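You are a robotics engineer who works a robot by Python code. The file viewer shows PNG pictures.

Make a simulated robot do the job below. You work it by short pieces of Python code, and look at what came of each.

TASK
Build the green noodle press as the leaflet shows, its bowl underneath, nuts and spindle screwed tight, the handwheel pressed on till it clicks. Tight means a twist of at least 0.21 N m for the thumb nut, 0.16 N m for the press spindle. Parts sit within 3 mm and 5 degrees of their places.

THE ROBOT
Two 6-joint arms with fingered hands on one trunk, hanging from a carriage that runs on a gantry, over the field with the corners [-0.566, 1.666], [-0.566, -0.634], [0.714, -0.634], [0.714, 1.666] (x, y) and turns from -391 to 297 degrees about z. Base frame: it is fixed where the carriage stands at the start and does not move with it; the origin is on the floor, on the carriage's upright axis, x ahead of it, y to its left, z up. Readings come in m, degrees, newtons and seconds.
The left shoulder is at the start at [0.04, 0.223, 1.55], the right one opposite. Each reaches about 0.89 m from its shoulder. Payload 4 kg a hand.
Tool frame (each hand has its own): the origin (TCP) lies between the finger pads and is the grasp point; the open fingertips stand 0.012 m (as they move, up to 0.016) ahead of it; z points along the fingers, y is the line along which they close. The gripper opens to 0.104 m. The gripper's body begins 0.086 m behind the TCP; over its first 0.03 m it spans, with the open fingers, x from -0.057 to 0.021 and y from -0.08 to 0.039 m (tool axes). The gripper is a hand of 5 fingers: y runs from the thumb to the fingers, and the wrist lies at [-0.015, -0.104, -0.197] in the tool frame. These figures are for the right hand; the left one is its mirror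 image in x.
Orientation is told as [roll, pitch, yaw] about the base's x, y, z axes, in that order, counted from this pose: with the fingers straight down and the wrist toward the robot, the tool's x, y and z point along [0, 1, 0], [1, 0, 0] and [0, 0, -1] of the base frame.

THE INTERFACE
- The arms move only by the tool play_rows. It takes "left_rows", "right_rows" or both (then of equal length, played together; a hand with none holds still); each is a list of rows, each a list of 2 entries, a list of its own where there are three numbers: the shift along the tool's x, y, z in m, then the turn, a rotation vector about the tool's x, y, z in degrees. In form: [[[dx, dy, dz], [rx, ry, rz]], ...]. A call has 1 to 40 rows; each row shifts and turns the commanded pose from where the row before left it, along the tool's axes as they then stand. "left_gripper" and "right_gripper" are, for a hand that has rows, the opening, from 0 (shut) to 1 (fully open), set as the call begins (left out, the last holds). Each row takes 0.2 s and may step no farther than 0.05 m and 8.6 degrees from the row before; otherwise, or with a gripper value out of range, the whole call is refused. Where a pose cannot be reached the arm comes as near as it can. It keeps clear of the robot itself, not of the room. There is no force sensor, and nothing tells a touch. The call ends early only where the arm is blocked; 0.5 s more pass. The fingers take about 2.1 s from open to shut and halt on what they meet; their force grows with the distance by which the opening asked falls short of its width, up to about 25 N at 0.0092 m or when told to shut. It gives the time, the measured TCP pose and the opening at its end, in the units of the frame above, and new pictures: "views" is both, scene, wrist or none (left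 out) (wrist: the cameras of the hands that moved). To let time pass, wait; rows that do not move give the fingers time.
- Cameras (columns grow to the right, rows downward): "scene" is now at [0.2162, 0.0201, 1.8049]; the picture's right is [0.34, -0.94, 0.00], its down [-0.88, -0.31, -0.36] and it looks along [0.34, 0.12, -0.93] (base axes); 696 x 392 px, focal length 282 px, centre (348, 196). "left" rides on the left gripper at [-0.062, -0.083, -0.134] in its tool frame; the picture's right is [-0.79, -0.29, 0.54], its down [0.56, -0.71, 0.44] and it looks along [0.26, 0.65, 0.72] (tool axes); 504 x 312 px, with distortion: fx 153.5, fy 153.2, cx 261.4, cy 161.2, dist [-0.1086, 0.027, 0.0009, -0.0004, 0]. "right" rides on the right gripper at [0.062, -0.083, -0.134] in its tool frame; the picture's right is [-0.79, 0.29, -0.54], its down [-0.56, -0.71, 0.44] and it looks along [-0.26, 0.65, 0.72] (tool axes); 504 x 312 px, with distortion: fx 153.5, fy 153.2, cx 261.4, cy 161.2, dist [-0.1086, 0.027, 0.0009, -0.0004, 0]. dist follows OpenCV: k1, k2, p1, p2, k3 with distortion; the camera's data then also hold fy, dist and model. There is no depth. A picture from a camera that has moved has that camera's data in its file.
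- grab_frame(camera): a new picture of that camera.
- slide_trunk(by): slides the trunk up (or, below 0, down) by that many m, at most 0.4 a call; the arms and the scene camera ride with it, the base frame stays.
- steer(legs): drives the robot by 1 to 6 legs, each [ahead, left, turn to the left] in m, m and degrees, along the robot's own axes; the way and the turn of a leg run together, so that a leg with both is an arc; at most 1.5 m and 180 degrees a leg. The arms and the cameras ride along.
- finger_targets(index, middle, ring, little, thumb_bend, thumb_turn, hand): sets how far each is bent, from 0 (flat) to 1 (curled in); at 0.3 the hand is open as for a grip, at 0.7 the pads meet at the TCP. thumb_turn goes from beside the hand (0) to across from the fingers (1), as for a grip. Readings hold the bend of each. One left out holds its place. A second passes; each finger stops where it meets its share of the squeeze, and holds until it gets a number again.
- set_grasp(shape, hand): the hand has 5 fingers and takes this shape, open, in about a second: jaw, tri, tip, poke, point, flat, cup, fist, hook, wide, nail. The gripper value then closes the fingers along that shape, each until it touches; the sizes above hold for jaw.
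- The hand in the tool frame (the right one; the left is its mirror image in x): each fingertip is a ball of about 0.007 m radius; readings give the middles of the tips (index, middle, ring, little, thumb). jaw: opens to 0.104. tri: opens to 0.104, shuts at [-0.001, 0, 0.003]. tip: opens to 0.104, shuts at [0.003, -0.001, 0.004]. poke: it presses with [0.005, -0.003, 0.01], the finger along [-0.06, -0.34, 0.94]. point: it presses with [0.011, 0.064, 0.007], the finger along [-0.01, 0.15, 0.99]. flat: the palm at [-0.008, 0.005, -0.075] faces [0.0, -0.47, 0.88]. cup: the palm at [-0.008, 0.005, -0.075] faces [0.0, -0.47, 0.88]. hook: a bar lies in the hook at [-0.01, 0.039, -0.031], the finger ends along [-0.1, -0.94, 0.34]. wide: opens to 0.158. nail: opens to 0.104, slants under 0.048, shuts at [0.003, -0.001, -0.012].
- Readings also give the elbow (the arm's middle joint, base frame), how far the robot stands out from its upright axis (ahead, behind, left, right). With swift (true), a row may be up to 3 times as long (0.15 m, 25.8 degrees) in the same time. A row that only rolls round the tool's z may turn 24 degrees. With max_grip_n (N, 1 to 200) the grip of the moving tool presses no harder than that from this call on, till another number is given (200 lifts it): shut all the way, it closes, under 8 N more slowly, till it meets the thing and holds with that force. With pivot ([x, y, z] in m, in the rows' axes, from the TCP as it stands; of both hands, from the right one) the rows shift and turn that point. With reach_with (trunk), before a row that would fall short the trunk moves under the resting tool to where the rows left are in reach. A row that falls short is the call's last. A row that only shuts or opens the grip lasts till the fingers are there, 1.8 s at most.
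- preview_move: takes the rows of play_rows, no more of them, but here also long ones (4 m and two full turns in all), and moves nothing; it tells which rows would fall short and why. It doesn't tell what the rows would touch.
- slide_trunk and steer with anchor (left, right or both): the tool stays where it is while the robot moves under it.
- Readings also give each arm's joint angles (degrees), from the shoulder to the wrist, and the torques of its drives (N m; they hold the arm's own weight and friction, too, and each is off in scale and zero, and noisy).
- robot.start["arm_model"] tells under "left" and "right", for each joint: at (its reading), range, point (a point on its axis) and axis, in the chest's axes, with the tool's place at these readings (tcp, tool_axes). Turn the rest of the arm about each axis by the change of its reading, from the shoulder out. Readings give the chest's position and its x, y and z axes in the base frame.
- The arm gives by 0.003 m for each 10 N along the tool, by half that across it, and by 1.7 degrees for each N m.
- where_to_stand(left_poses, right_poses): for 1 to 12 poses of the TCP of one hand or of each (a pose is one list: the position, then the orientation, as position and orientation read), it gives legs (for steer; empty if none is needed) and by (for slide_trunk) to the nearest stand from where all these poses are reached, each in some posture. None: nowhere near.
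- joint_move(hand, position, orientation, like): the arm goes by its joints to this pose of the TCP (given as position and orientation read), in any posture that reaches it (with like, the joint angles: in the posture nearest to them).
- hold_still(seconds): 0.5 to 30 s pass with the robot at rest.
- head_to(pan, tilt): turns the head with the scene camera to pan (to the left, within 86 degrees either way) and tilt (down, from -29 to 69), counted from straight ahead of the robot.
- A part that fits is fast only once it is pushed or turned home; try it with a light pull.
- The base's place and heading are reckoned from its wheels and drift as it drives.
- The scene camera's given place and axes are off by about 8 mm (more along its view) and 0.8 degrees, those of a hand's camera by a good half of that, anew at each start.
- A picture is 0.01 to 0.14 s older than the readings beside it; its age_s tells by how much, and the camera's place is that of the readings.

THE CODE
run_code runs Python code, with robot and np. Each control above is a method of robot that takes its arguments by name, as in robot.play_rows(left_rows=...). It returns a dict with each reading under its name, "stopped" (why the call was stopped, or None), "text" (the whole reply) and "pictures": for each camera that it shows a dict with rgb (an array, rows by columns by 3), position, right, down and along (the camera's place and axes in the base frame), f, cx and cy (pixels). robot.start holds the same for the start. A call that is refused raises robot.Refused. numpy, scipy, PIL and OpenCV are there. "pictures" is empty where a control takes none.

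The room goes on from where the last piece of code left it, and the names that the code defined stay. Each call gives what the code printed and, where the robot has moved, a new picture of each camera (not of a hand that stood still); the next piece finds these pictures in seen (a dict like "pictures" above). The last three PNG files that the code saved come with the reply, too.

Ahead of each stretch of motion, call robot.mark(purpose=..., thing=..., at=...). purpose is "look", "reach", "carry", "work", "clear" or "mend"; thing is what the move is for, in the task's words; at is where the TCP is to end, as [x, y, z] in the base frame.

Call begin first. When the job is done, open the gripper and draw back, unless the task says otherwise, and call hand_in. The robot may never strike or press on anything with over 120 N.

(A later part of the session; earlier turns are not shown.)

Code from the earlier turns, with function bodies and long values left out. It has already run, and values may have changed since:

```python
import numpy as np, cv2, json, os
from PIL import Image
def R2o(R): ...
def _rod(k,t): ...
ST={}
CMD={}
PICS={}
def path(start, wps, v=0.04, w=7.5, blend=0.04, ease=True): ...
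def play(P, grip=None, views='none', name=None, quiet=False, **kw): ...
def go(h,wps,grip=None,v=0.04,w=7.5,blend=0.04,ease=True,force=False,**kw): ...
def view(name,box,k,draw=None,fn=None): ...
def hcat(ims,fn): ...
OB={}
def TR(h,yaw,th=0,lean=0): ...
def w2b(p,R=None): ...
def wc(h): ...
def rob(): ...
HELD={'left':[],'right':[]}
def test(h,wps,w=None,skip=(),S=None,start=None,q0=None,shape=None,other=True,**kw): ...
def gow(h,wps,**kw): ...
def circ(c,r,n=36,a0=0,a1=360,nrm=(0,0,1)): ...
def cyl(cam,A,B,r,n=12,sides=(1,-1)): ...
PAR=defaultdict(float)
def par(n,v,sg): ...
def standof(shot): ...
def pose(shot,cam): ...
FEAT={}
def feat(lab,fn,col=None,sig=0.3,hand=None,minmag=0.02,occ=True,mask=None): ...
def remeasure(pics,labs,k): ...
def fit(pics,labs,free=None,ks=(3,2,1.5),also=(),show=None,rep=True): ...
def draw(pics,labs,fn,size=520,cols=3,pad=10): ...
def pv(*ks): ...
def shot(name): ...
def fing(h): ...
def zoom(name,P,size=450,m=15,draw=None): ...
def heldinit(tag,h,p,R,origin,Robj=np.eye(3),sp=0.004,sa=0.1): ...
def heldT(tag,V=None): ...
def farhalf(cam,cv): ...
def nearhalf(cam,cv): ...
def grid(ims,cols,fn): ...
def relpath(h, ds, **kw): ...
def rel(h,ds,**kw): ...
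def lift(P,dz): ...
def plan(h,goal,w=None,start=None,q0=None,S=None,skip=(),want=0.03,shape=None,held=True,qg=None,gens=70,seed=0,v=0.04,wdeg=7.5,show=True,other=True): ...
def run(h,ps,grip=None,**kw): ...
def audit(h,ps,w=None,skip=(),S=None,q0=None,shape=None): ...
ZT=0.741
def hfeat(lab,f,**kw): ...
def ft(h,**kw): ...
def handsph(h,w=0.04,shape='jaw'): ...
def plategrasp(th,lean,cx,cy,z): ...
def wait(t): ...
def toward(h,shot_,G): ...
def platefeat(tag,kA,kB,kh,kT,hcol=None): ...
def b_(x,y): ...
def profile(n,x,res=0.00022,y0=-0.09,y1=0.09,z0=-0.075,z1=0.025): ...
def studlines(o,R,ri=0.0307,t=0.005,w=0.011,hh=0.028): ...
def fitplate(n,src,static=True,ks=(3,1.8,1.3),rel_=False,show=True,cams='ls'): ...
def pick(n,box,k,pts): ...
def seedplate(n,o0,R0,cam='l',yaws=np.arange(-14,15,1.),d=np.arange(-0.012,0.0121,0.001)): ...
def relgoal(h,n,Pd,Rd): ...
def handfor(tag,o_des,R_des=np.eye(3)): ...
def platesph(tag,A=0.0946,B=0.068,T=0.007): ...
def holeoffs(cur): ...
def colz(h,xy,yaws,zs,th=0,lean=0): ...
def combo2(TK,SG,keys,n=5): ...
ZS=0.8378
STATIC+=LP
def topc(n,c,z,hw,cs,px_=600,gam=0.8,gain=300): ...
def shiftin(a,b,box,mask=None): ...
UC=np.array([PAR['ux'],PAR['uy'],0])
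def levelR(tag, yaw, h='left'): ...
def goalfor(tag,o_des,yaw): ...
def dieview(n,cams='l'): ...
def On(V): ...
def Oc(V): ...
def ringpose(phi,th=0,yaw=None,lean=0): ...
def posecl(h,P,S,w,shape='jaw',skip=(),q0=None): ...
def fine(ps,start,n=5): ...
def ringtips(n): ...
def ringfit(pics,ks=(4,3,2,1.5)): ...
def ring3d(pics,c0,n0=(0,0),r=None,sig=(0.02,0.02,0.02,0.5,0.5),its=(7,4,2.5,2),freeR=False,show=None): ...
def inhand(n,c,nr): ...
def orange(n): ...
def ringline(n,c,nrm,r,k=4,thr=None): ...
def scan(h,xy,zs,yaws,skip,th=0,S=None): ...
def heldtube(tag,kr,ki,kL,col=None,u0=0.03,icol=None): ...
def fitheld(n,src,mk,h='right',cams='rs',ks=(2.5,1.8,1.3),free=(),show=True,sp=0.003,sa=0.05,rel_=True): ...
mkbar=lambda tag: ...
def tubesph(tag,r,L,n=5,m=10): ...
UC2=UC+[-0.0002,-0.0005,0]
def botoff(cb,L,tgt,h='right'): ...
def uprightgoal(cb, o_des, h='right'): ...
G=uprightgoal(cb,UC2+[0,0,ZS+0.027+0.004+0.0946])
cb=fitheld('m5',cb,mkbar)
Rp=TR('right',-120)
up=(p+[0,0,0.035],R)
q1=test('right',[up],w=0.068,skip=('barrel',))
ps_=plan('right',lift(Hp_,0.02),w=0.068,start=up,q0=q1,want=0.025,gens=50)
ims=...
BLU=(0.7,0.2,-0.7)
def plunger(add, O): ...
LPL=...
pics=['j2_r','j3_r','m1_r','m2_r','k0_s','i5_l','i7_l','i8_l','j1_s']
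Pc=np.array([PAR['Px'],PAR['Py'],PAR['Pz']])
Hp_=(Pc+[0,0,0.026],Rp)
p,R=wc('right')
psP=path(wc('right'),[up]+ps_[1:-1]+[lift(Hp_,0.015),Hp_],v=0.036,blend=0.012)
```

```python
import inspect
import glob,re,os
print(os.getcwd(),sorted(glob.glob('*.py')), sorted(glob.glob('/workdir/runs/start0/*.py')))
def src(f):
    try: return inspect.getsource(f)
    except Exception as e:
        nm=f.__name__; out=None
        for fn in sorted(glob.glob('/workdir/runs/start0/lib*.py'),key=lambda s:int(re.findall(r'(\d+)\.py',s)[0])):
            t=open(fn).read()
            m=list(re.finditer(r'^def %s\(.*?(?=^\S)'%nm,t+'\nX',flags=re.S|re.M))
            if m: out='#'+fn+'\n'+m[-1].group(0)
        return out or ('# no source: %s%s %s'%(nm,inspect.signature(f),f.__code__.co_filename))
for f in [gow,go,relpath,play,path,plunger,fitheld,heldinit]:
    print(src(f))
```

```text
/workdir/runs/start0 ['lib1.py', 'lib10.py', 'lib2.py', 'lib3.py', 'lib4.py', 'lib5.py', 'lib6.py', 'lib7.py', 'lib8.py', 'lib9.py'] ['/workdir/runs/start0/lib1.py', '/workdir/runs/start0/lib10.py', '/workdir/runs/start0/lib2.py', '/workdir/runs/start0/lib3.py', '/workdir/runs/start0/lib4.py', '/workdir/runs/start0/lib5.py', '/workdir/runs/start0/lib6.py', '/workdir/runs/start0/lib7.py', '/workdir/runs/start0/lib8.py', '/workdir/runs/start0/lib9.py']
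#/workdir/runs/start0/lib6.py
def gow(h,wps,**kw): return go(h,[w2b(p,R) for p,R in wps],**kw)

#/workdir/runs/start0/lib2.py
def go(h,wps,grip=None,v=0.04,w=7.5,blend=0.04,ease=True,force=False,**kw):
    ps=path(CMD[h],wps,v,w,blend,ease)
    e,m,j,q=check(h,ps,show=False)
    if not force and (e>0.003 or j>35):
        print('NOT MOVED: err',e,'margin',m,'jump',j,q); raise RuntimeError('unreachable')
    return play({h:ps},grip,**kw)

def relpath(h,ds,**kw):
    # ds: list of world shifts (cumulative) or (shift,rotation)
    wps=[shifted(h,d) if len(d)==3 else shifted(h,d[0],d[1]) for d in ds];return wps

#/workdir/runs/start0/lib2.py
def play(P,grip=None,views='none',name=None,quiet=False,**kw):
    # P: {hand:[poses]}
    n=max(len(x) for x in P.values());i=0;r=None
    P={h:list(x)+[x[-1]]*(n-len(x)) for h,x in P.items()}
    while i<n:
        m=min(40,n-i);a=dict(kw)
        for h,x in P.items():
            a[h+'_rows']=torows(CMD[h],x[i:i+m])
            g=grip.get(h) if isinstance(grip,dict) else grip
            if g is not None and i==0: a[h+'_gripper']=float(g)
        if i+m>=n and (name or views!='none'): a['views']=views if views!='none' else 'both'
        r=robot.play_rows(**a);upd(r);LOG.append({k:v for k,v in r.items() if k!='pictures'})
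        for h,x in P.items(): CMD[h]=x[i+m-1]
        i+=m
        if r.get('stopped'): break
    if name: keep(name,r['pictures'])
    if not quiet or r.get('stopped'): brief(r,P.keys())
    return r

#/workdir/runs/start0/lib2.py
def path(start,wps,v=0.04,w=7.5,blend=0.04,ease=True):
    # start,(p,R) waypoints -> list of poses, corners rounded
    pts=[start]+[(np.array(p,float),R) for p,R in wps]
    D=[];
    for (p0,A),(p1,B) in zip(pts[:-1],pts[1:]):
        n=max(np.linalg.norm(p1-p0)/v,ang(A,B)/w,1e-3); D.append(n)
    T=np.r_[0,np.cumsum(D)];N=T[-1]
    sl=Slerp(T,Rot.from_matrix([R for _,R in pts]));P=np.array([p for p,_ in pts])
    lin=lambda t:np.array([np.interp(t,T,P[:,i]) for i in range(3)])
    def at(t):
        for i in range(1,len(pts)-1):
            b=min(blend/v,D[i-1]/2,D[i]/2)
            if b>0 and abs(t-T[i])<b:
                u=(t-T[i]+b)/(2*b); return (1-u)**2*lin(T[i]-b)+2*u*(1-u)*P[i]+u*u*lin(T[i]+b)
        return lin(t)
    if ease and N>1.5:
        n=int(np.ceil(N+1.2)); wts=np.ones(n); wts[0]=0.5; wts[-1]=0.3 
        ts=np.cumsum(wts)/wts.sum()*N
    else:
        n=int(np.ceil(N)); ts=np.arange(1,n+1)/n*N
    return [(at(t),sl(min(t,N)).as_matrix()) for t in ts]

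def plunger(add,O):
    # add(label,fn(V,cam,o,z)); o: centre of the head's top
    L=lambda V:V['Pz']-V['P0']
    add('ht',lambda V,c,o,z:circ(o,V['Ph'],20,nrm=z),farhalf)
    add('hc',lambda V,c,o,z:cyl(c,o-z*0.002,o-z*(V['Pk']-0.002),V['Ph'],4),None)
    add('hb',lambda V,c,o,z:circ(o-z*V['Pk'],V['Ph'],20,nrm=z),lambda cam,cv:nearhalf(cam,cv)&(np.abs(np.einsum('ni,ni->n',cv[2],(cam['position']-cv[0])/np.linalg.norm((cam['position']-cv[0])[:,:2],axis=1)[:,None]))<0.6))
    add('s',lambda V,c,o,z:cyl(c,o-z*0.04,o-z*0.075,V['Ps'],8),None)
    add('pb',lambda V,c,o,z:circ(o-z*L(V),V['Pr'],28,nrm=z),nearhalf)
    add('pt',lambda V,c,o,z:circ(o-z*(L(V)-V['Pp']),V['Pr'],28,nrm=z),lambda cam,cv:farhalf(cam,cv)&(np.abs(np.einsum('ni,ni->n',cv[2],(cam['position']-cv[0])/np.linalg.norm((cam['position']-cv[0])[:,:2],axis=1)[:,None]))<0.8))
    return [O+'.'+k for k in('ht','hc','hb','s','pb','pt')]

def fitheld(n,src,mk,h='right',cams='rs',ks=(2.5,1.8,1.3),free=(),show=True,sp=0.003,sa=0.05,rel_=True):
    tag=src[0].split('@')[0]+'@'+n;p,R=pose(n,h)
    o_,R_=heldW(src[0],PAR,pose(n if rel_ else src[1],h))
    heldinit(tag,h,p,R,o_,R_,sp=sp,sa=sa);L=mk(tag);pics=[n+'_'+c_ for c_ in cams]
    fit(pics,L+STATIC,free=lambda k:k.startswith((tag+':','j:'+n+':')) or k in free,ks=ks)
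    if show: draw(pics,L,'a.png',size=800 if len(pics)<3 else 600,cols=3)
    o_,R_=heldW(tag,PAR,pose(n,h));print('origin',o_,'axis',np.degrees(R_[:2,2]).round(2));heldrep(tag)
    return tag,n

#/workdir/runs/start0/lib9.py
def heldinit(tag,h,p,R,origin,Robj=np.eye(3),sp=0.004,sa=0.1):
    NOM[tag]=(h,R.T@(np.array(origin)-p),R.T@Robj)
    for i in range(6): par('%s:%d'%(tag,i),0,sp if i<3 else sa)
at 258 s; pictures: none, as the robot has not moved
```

```python
print(ST['right_fingertips'],ST['right_grip_width'],ST['right_bend'])
print(wc('right')[0],R2o(wc('right')[1]),pose('m8','right')[0],R2o(pose('m8','right')[1]),Pc,{k:round(PAR[k],4) for k in PAR if k.startswith('P')})
a=view('m8_r',(0,0,504,312),2.5);b=view('m8_s',(0,0,696,392),1.8)
Image.fromarray(a).save('a.png');Image.fromarray(b).save('b.png')
print(OB.keys());print(OB['plunger'],OB['barrel'])
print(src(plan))
```

```text
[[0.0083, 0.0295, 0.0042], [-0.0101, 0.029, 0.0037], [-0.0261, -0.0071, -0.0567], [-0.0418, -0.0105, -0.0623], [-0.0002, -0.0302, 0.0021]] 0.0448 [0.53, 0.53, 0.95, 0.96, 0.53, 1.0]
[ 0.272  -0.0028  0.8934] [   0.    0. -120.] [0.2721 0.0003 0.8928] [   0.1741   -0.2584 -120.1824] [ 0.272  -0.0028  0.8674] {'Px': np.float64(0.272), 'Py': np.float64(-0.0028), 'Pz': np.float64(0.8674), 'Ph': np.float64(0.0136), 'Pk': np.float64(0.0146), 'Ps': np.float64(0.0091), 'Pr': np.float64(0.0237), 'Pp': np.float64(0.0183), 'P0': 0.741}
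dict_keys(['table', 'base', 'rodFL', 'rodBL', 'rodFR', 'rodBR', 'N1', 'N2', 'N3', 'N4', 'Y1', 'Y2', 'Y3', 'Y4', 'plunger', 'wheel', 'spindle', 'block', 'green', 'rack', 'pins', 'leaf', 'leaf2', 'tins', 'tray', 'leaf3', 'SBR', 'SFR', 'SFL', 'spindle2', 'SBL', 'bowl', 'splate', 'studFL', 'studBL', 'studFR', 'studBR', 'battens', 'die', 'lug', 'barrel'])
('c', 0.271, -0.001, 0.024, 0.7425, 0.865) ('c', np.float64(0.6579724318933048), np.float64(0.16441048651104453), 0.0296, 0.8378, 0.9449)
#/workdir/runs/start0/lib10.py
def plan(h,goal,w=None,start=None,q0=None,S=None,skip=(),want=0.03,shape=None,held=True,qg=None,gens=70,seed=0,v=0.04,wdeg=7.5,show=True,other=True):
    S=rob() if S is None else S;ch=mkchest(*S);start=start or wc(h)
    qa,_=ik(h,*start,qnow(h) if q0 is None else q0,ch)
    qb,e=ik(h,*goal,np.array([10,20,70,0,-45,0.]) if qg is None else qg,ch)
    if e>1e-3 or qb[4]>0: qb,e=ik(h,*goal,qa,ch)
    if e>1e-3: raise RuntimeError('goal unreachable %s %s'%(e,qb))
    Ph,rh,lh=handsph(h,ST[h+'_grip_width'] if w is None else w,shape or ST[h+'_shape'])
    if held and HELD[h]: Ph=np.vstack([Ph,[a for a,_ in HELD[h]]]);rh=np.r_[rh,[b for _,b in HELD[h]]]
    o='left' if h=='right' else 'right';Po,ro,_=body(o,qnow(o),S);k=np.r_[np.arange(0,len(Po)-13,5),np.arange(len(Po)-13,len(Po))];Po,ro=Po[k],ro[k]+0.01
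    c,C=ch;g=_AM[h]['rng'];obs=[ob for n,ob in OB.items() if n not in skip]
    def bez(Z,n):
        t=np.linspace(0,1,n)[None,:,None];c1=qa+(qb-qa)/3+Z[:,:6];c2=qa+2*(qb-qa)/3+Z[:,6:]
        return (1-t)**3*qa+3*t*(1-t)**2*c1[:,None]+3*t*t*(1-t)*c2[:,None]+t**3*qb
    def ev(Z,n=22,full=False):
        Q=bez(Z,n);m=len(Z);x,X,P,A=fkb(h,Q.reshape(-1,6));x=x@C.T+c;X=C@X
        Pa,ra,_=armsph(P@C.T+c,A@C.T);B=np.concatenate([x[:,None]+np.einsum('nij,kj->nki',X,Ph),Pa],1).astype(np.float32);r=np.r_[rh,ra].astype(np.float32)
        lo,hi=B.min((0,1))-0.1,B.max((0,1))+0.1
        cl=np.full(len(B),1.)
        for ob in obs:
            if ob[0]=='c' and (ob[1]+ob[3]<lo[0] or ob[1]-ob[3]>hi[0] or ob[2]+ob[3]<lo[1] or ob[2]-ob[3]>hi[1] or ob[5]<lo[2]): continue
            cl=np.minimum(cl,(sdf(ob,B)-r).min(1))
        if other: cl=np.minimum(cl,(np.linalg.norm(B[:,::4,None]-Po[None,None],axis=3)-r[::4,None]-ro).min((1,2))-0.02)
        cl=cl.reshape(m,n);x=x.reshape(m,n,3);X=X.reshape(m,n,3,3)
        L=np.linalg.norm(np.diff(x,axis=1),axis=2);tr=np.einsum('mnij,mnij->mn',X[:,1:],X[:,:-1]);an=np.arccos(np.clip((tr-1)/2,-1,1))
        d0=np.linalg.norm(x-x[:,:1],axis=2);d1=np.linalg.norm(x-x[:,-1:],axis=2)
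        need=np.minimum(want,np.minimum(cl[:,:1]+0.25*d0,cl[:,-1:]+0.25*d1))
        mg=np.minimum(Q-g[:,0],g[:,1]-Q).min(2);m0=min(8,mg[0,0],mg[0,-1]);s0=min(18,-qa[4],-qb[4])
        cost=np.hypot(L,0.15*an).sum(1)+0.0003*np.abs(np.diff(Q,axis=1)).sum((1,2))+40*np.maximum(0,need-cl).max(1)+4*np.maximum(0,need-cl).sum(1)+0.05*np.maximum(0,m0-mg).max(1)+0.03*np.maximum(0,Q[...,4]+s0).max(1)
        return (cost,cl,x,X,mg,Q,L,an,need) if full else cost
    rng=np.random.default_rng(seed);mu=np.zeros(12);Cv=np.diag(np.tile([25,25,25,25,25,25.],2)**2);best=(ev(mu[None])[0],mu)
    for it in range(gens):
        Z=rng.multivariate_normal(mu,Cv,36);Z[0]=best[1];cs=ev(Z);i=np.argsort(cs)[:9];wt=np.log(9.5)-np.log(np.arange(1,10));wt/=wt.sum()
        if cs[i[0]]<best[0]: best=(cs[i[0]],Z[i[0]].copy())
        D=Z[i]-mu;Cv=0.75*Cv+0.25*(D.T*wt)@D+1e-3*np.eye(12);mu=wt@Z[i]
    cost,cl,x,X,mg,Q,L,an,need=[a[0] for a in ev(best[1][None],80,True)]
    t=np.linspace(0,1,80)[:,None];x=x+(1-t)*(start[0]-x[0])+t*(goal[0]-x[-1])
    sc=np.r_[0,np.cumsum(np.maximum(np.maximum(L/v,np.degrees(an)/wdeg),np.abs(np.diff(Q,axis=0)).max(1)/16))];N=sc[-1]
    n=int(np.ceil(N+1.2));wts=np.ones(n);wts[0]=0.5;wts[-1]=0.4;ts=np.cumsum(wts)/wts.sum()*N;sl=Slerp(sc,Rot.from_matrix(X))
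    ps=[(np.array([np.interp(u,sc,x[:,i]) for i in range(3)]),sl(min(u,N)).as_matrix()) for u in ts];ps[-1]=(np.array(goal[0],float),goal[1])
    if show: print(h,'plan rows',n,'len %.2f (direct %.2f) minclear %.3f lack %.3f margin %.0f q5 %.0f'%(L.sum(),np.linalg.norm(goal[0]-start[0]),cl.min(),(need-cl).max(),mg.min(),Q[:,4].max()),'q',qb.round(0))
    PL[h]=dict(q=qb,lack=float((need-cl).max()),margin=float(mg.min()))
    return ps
at 258 s; pictures: a.png, b.png
```

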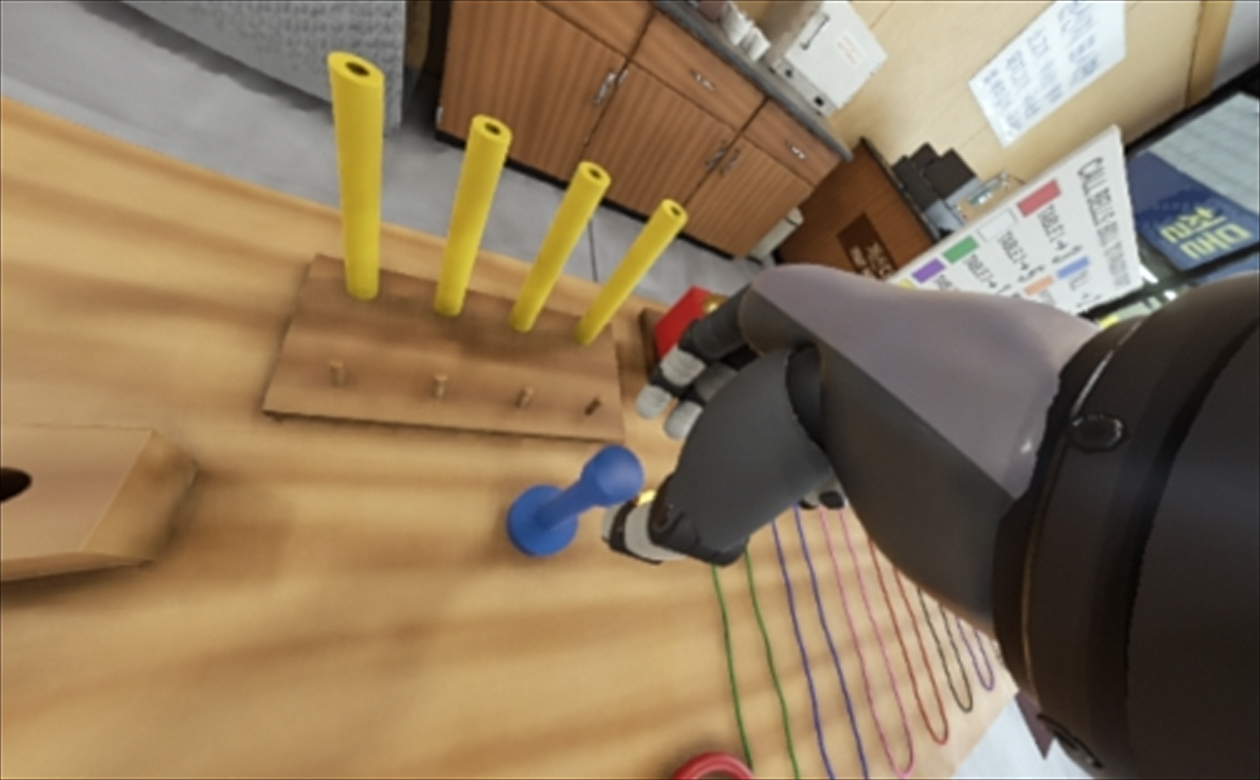

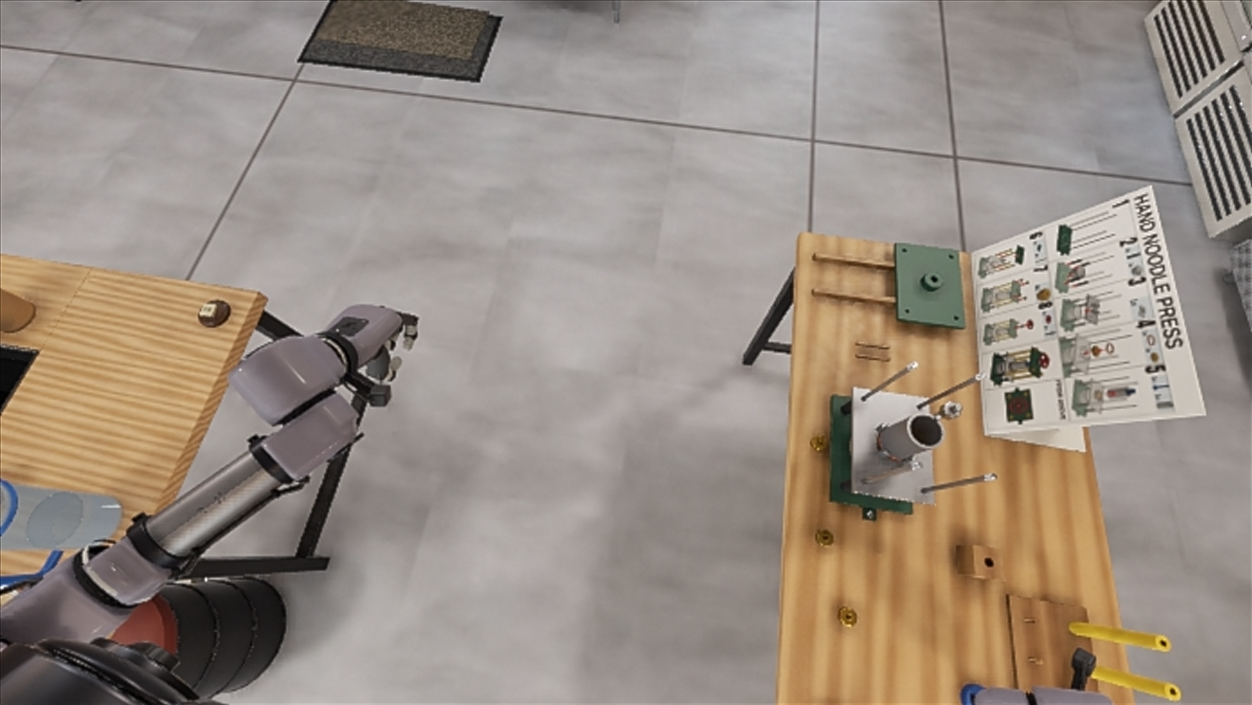

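```python
Pm,Rm=pose('m8','right')
Rd=Rp
tg=Pc-Rd@np.array([-0.001,0.0008,0.0])+np.array([0,0,-0.0038])
g=relgoal('right','m8',tg,Rd);print(g[0],R2o(g[1]))
robot.mark(purpose='reach',thing='blue plunger',at=[float(x) for x in w2b(*g)[0]])
r=gow('right',[(g[0]+[0,0,0.014],g[1]),g],v=0.012,blend=0.008)
shot('m9')
fit(['m8_r','m9_r'],LPL+STATIC,free=lambda k:k.startswith('j:m9:'),ks=(2.5,1.8,1.3))
Pm,Rm=pose('m9','right');print(Pm,R2o(Rm),'head in tool',(Rm.T@(Pc-Pm)*1000).round(1))
view('m9_r',(180,100,340,260),6,fn='a.png')
```

```text
[ 0.2731 -0.0058  0.8643] [  -0.1733    0.2589 -119.8184]
right t 259.2 p [ 0.273  -0.0038  0.8634] o [  -0.1    0.3 -120. ] w 0.0447 | off mm [ 0.2  1.4 -0.9] deg [-0.   -0.08 -0.19]
m8_r 141 med 0.12 jit [0.2 0.7 0.7] [-0.15  0.05 -0.07]
m9_r 122 med 0.12 jit [0.3 0.8 0.1] [-0.11  0.06 -0.03]
[ 0.2724 -0.0033  0.8636] [  -0.1904    0.2155 -120.0465] head in tool [-0.6 -0.2 -3.8]
at 259 s; pictures: scene, right, a.png
```

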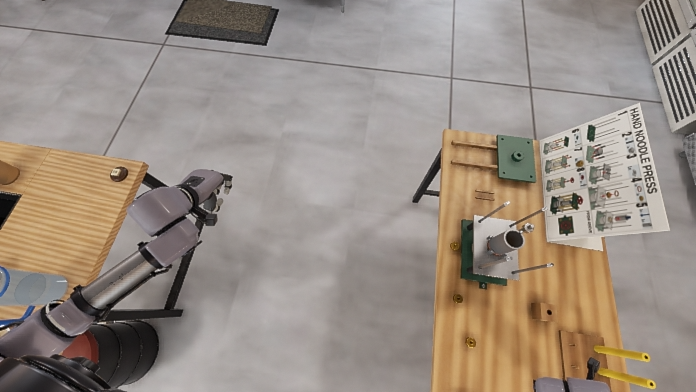

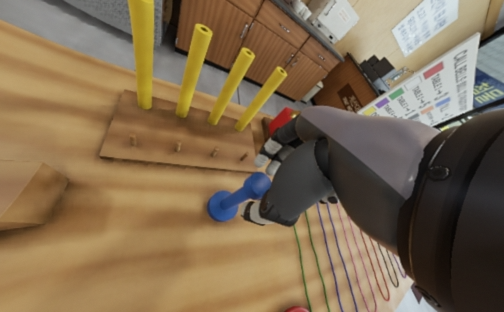

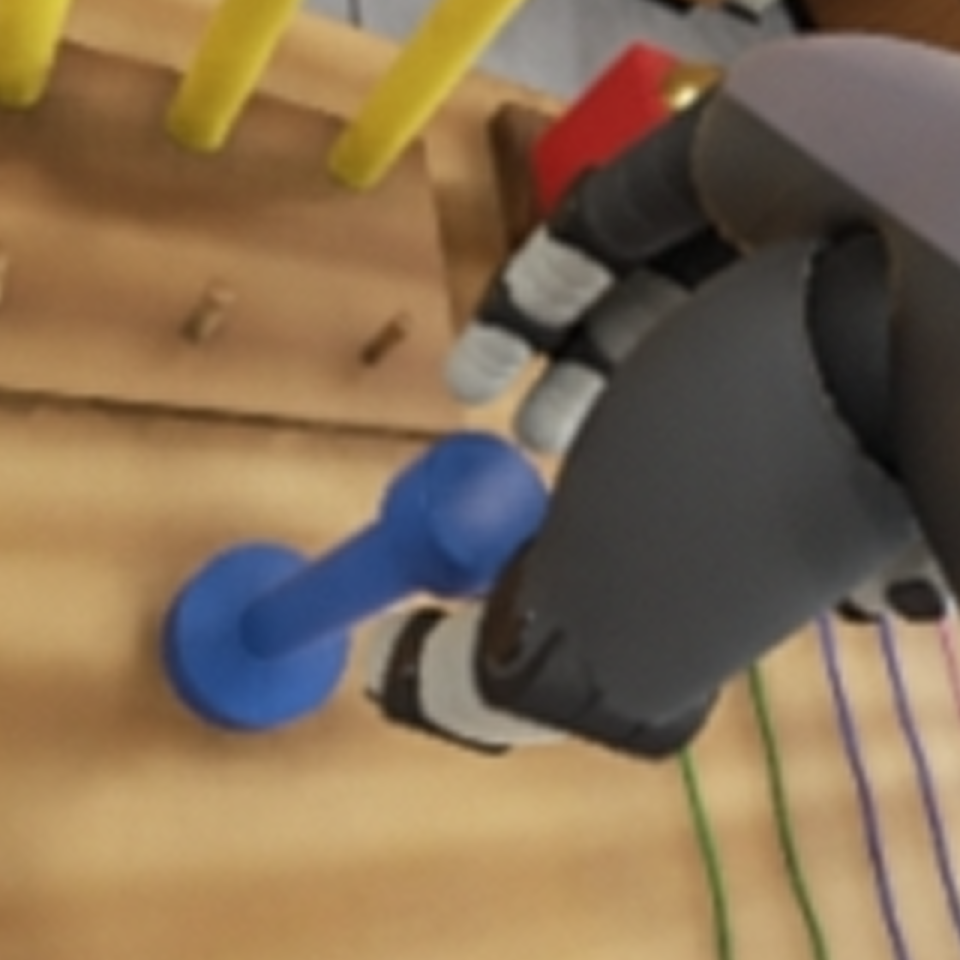

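```python
r=play({'right':[CMD['right']]},0.015/0.104,max_grip_n=16);fing('right')
OBp=OB.pop('plunger')
robot.mark(purpose='carry',thing='blue plunger',at=[float(x) for x in w2b(np.r_[UC2[:2],0.966],Rp)[0]])
r=rel('right',[[0,0,0.02]],v=0.015);fing('right')
shot('p1')
def mkpl(tag): return plunger(lambda l,f,m:hfeat(tag+'.'+l,(lambda V,c,o,R,f=f:f(V,c,o,R[:,2])),col=BLU,mask=m,minmag=0.012),tag)
heldinit('pl@m9','right',*pose('m9','right'),Pc)
cb=fitheld('p1',('pl@m9','m9'),mkpl,cams='r')
```

```text
right t 260.7 p [ 0.2727 -0.0035  0.8633] o [  -0.1    0.3 -120.1] w 0.0213 | off mm [-0.1  1.7 -1. ] deg [-0.   -0.08 -0.29]
right w 0.0213 bend [0.63, 0.63, 1.0, 1.0, 0.62, 1.0] tips [[7.0, 17.2, 5.0], [-9.7, 16.9, 3.3], [-0.2, -17.4, 2.7]]
right t 261.5 p [ 0.2725 -0.0045  0.8832] o [   0.     0.2 -120.1] w 0.0206 | off mm [-0.3  0.7 -1.1] deg [-0.14 -0.12 -0.3 ]
right w 0.0206 bend [0.62, 0.63, 1.0, 1.0, 0.62, 1.0] tips [[7.0, 17.2, 5.0], [-9.7, 17.0, 4.5], [-0.2, -17.4, 2.7]]
p1_r 133 med 0.09 jit [-0.1  0.6  0.9] [-0.02  0.04 -0.01]
origin [ 0.2734 -0.0043  0.8908] axis [ 0.37 -0.79]
pl@p1 d [ 0.5 -0.7  2.5] rot [ 0.84  0.45 -0.  ] sd [0.78 0.53 0.98] [0.21 0.27 2.86]
at 262 s; pictures: scene, right, a.png
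```

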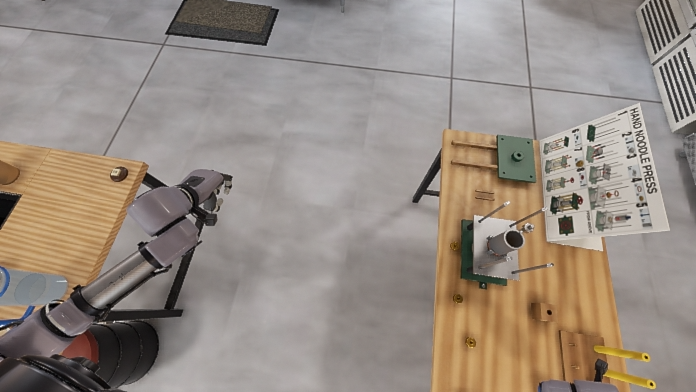

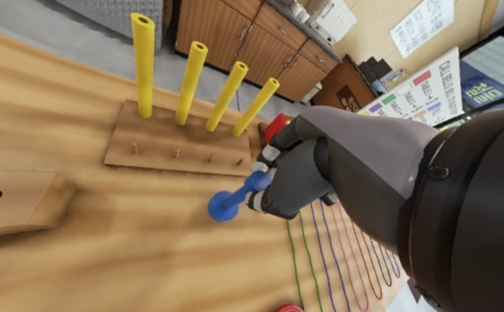

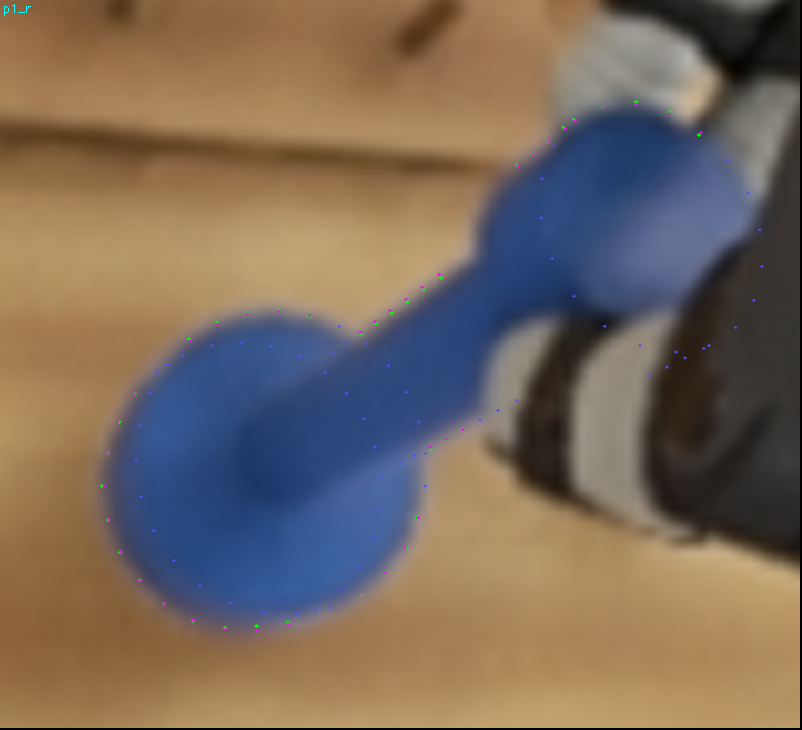

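```python
LP=PAR['Pz']-PAR['P0'];print(LP)
def plsph(tag):
    t,Ro=heldT(tag);S_=[(t+Ro@np.array([0,0,-z]),0.0095) for z in np.linspace(0.02,0.11,8)]
    S_+=[(t+Ro@np.array([0.0172*np.cos(a),0.0172*np.sin(a),-z]),0.0067) for z in (LP-0.0065,LP-0.012) for a in np.linspace(0,2*np.pi,12,endpoint=False)]
    return S_
HELD['right']=plsph(cb[0])
ZB=0.9449
for yw in (-60,-45,-30,-15):
    g=goalfor(cb[0],np.r_[UC2[:2],ZB+0.010+LP],yw);g2=goalfor(cb[0],np.r_[UC2[:2],0.842+LP],yw)
    print(yw,posecl('right',g,rob(),0.021,'tri'),posecl('right',g2,rob(),0.04,'tri',skip=('barrel','die','splate')))
```

```text
0.12640899523949523
-60 (array([ 17.,   2.,  94., -25., -85.,  45.]), 0.0, 25, [(0.0098, 'barrel', 'held'), (0.0612, 'rodBR', 'held')]) (array([ 14.,   2.,  77., -28., -67.,  55.]), 0.0, 25, [(0.0069, 'studBR', 'held'), (0.0072, 'studBL', 'held')])
-45 (array([ 15.,   5.,  99., -15., -82.,  33.]), 0.0, 28, [(0.0098, 'barrel', 'held'), (0.0616, 'rodBR', 'held')]) (array([ 11.,   4.,  82., -18., -62.,  39.]), 0.0, 27, [(0.0063, 'studBR', 'held'), (0.0066, 'studBL', 'held')])
-30 (array([ 13.,  10., 102.,  -2., -80.,  20.]), 0.0, 33, [(0.0098, 'barrel', 'held'), (0.0612, 'rodBR', 'held')]) (array([ 10.,   8.,  85.,  -5., -60.,  22.]), 0.0, 31, [(0.0069, 'studBR', 'held'), (0.0072, 'studBL', 'held')])
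-15 (array([ 12.,  16., 103.,  12., -78.,   8.]), 0.0, 37, [(0.0098, 'barrel', 'held'), (0.0616, 'rodBR', 'held')]) (array([ 10.,  12.,  87.,  10., -59.,   4.]), 0.0, 35, [(0.0063, 'studBR', 'held'), (0.0066, 'studBL', 'held')])
at 262 s; pictures: none, as the robot has not moved
```

```python
H_=HELD['right'];HELD['right']=[]
for yw in (-75,-60,-45,-30,-15):
    g2=goalfor(cb[0],np.r_[UC2[:2],0.842+LP],yw)
    print(yw,posecl('right',g2,rob(),0.04,'tri'))
HELD['right']=H_
g=goalfor(cb[0],np.r_[UC2[:2],ZB+0.010+LP],-60)
ps=plan('right',g,want=0.03,gens=60)
q=audit('right',fine(ps,wc('right'),3))
for p,R in ps: print(p.round(3),R2o(R).round(0))
```

```text
-75 (array([ 17.,  -1.,  72., -35., -73.,  70.]), 0.0, 22, [(0.0062, 'barrel', 't1'), (0.022, 'rodBR', 'palm')])
-60 (array([ 14.,   2.,  77., -28., -67.,  55.]), 0.0, 25, [(0.0062, 'barrel', 't1'), (0.0277, 'rodBR', 'f3')])
-45 (array([ 11.,   4.,  82., -18., -62.,  39.]), 0.0, 27, [(0.0062, 'barrel', 't1'), (0.0237, 'rodBL', 'f0')])
-30 (array([ 10.,   8.,  85.,  -5., -60.,  22.]), 0.0, 31, [(0.0062, 'barrel', 't1'), (0.0246, 'rodBL', 'f1')])
-15 (array([ 10.,  12.,  87.,  10., -59.,   4.]), 0.0, 35, [(0.0062, 'barrel', 't1'), (0.0246, 'rodBL', 'f1')])
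right plan rows 14 len 0.50 (direct 0.46) minclear 0.010 lack 0.001 margin 25 q5 -78 q [ 17.   2.  94. -25. -85.  45.]
right rows 42 err 0.0000 margin 25 jump 3 q5 -78 [ 17.   2.  94. -25. -85.  45.] [(0.0098, 'barrel', 'held'), (0.0254, 'table', 'held'), (0.0291, 'rodBR', 'held')]
[ 0.291 -0.003  0.892] [   0.   -0. -117.]
[0.327 0.002 0.907] [   1.   -1. -113.]
[0.363 0.007 0.922] [   3.   -2. -108.]
[0.399 0.012 0.938] [   4.   -3. -104.]
[0.433 0.019 0.956] [   5.   -4. -101.]
[0.467 0.026 0.975] [  6.  -5. -97.]
[0.5   0.034 0.995] [  6.  -6. -93.]
[0.531 0.044 1.016] [  6.  -7. -89.]
[0.562 0.056 1.038] [  6.  -8. -85.]
[0.591 0.072 1.059] [  6.  -9. -80.]
[0.619 0.093 1.077] [  4.  -8. -75.]
[0.643 0.122 1.086] [  3.  -6. -68.]
[0.656 0.152 1.08 ] [  1.  -2. -62.]
[0.658 0.164 1.075] [  1.  -0. -60.]
at 262 s; pictures: none, as the robot has not moved
```

```python
r=run('right',ps);fing('right')
shot('p2')
print([l for l in STATIC],[l for l in FEAT if 'bar' in l.lower()][:20])
a=view('p2_r',(150,100,350,300),5);b=view('p2_s',(450,190,570,300),9)
hcat([a,b],'b.png') if 'hcat' in globals() else None
```

```text
right t 264.8 p [0.6581 0.1654 1.0748] o [  0.5  -0.3 -59.9] w 0.0205 | off mm [ 0.7  0.3 -0.2] deg [-0.07  0.1   0.09]
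right w 0.0205 bend [0.62, 0.63, 1.0, 1.0, 0.62, 1.0] tips [[7.0, 17.2, 5.0], [-9.7, 17.0, 4.5], [-0.2, -17.4, 2.7]]
['base.L', 'base.R', 'base.F', 'base.B', 'rodFL.c', 'rodBL.c', 'rodFR.c', 'rodBR.c', 'green.L', 'green.R', 'green.F', 'green.B', 'green.hFL', 'green.hBL', 'green.hFR', 'green.hBR', 'green.H', 'Y1.c', 'Y1.h', 'N1.h', 'Y2.c', 'Y2.h', 'N2.h', 'Y3.c', 'Y3.h', 'N3.h', 'Y4.c', 'Y4.h', 'N4.h', 'block.h', 'splate.L', 'splate.R', 'splate.F', 'splate.B', 'splate.H'] ['barrel.i', 'barrel.o']
at 265 s; pictures: scene, right
```

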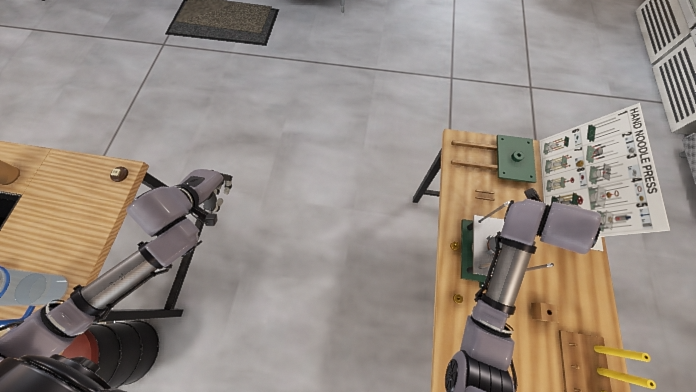

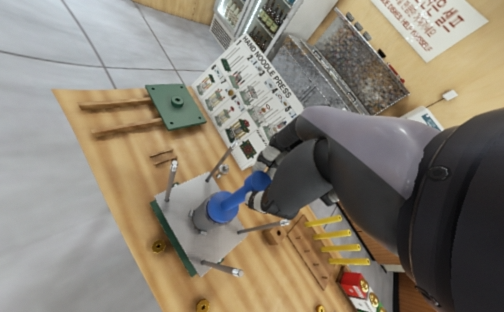

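```python
Image.fromarray(view('p2_r',(180,160,280,250),12)).save('b.png')
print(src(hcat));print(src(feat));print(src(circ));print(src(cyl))
print([ (k,round(PAR[k],4)) for k in PAR if k[0] in 'bB' and ':' not in k])
print({k:v for k,v in FEAT['barrel.o'].items()})
print([n for n in PICS if n[0] in 'mp'])
```

```text
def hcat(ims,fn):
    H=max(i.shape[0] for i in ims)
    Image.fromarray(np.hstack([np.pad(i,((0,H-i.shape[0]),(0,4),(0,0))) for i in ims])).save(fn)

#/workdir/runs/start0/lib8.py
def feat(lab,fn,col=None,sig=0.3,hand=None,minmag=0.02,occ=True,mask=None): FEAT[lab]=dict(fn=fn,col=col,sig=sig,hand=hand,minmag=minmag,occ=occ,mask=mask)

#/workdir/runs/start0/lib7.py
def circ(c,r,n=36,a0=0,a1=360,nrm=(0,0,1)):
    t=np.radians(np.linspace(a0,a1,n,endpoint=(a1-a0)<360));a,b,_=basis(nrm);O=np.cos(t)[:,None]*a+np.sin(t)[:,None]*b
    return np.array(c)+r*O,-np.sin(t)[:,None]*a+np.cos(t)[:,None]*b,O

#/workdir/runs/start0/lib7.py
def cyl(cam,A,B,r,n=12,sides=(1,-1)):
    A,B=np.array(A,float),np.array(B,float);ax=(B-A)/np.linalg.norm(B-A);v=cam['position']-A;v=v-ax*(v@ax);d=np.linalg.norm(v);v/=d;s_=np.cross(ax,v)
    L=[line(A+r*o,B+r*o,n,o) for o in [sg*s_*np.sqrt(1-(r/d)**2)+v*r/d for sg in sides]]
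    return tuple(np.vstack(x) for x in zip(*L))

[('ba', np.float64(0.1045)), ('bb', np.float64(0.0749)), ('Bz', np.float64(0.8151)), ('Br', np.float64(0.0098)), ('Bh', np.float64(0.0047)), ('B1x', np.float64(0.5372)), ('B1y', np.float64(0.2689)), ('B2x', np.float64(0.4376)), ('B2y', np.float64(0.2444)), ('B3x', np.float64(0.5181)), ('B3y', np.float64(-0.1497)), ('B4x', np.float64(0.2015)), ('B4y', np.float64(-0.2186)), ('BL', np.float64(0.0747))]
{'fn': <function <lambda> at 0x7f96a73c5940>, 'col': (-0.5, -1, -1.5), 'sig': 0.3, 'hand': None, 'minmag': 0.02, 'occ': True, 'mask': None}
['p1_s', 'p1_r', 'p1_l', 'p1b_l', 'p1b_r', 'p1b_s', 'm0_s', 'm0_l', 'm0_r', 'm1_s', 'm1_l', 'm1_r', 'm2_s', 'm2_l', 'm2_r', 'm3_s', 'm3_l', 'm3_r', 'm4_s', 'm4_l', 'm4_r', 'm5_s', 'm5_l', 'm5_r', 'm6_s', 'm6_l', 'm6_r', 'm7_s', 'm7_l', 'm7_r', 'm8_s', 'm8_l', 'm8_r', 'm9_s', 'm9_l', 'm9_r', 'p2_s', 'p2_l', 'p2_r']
at 265 s; pictures: b.png
```

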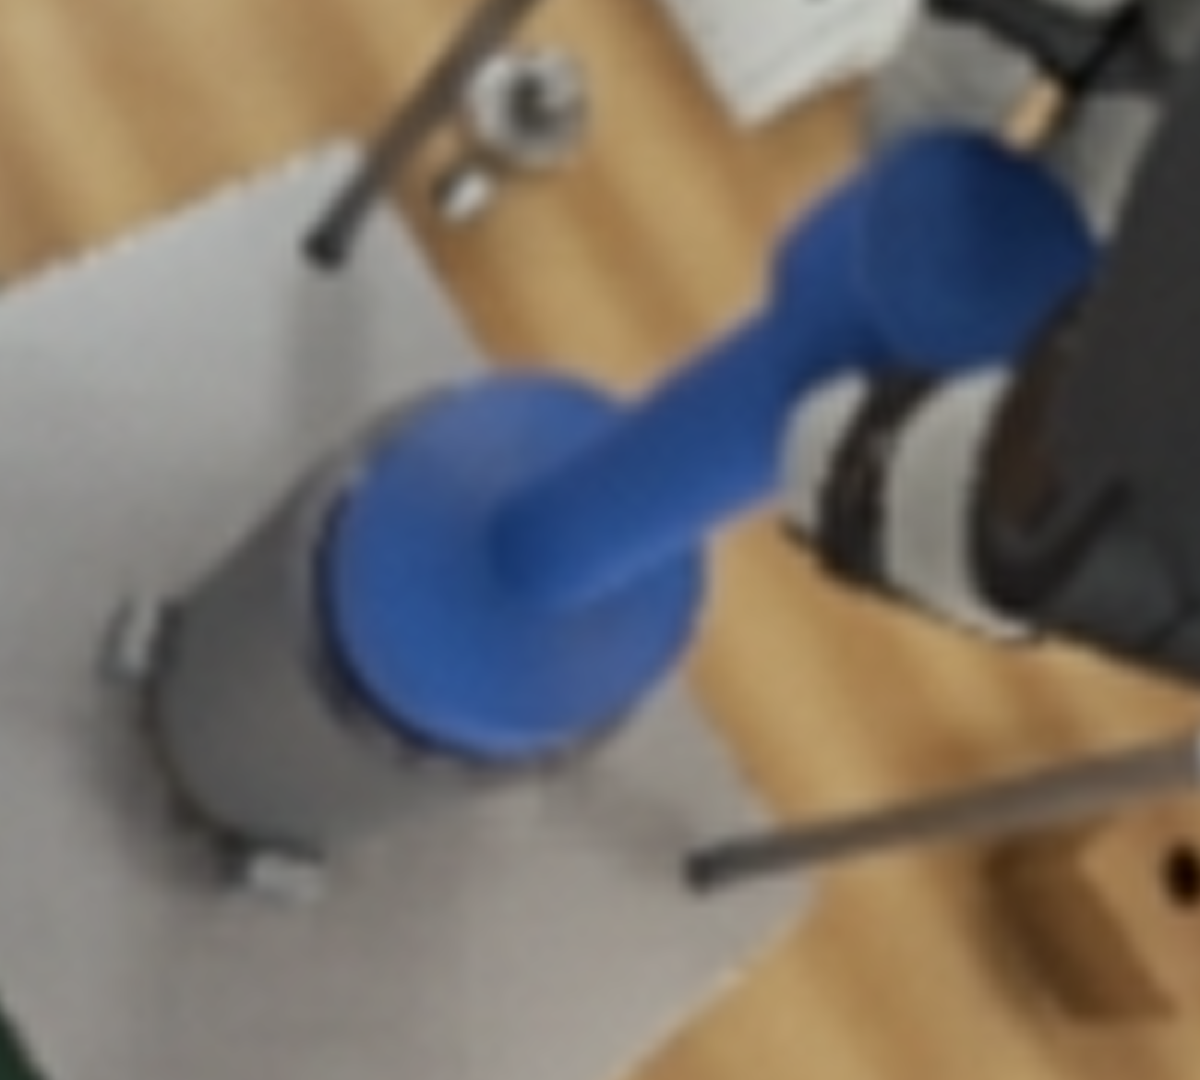

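```python
print([ (k,round(PAR[k],4)) for k in PAR if ':' not in k and k[0] in 'RUuTtKk'])
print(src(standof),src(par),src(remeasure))
hcat([view('m7_r',(0,0,504,312),2),view('m8_s',(470,215,540,275),10)],'a.png')
```

```text
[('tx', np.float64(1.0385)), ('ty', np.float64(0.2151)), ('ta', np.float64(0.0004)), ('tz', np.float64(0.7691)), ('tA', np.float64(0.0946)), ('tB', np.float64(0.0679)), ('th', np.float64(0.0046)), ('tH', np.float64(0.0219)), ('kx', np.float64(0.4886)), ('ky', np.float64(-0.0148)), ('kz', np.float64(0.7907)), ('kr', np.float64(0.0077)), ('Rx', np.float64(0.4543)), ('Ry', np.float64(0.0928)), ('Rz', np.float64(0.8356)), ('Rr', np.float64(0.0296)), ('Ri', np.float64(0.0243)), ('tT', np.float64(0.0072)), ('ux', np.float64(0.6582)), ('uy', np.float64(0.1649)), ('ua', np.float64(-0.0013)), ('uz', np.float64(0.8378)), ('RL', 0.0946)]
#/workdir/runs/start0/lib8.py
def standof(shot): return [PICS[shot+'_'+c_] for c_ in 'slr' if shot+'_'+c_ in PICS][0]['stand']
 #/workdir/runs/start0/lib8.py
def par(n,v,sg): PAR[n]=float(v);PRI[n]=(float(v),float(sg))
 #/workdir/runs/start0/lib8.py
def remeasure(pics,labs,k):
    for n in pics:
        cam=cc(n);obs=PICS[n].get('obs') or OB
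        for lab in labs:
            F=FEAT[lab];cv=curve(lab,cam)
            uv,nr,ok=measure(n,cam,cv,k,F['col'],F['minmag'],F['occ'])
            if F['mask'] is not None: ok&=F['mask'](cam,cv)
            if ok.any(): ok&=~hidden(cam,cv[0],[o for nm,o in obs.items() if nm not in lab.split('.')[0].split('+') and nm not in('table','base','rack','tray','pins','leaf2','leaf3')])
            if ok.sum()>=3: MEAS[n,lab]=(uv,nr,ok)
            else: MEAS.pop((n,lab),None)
at 265 s; pictures: a.png
```

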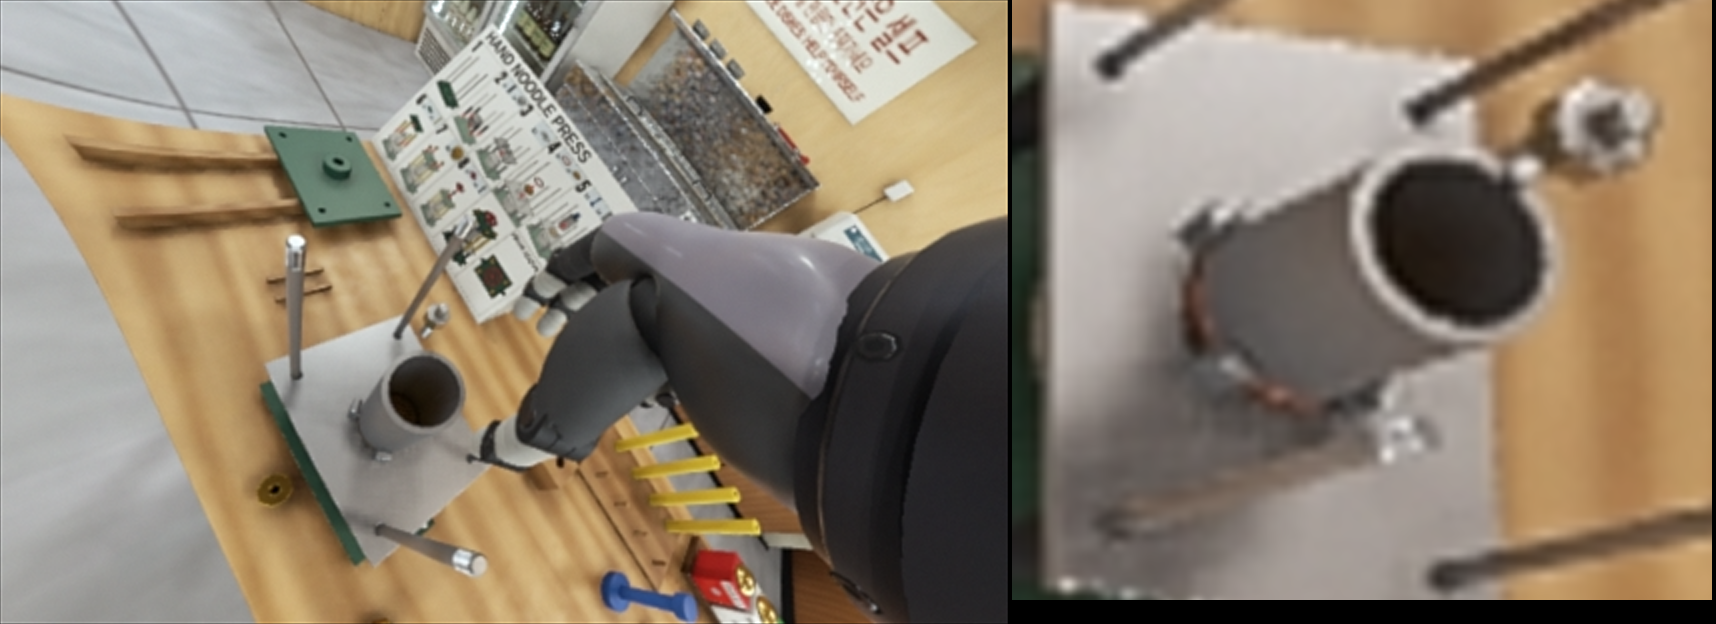

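```python
par('Wx',UC2[0],0.003);par('Wy',UC2[1],0.003);par('Wz',0.9449,0.001)
feat('barrel.ti',lambda V,c:circ([V['Wx'],V['Wy'],V['Wz']],V['Ri'],32),col=(-1,-1,-1),minmag=0.015)
feat('barrel.to',lambda V,c:circ([V['Wx'],V['Wy'],V['Wz']],V['Rr'],32),col=None,minmag=0.015)
LB=['barrel.ti','barrel.to']
pics=['m7_r','m8_s','m9_s']
fit(pics,LB+STATIC,free=lambda k:k.startswith(('j:m7:','j:m8:scene','j:m9:scene')) or k in('Wx','Wy','Wz'),ks=(2.5,1.8,1.3))
draw(pics,LB,'b.png')
print((np.array([PAR['Wx'],PAR['Wy']])-UC[:2])*1000,PAR['Wz'])
cb=fitheld('p2',cb,mkpl,cams='r')
WB=np.array([PAR['Wx'],PAR['Wy'],PAR['Wz']]);botoff(cb,LP,WB)
```

```text
m7_r 169 med 0.12 jit [-0.4  0.7 -1.2] [-0.16 -0.17 -0.01]
m8_s 246 med 0.13 jit [ 0.2 -0.  -0.1] [ 0.02  0.01 -0.01]
m9_s 250 med 0.15 jit [ 0.2 -0.1 -0.1] [ 0.02  0.01 -0.02]
[-0.5645 -2.2218] 0.939763098488636
p2_r 213 med 0.15 jit [-0.6  1.2 -0.5] [-0.05 -0.07 -0.  ]
origin [0.6577 0.1666 1.0815] axis [0.25 0.29]
pl@p2 d [0.6 0.3 0.7] rot [ 0.11  0.26 -0.  ] sd [0.78 0.55 0.98] [0.22 0.26 2.86]
bottom off [-0.5  3.3] top off [0.1 3.9] bottom z 0.9551
at 265 s; pictures: b.png, a.png
```

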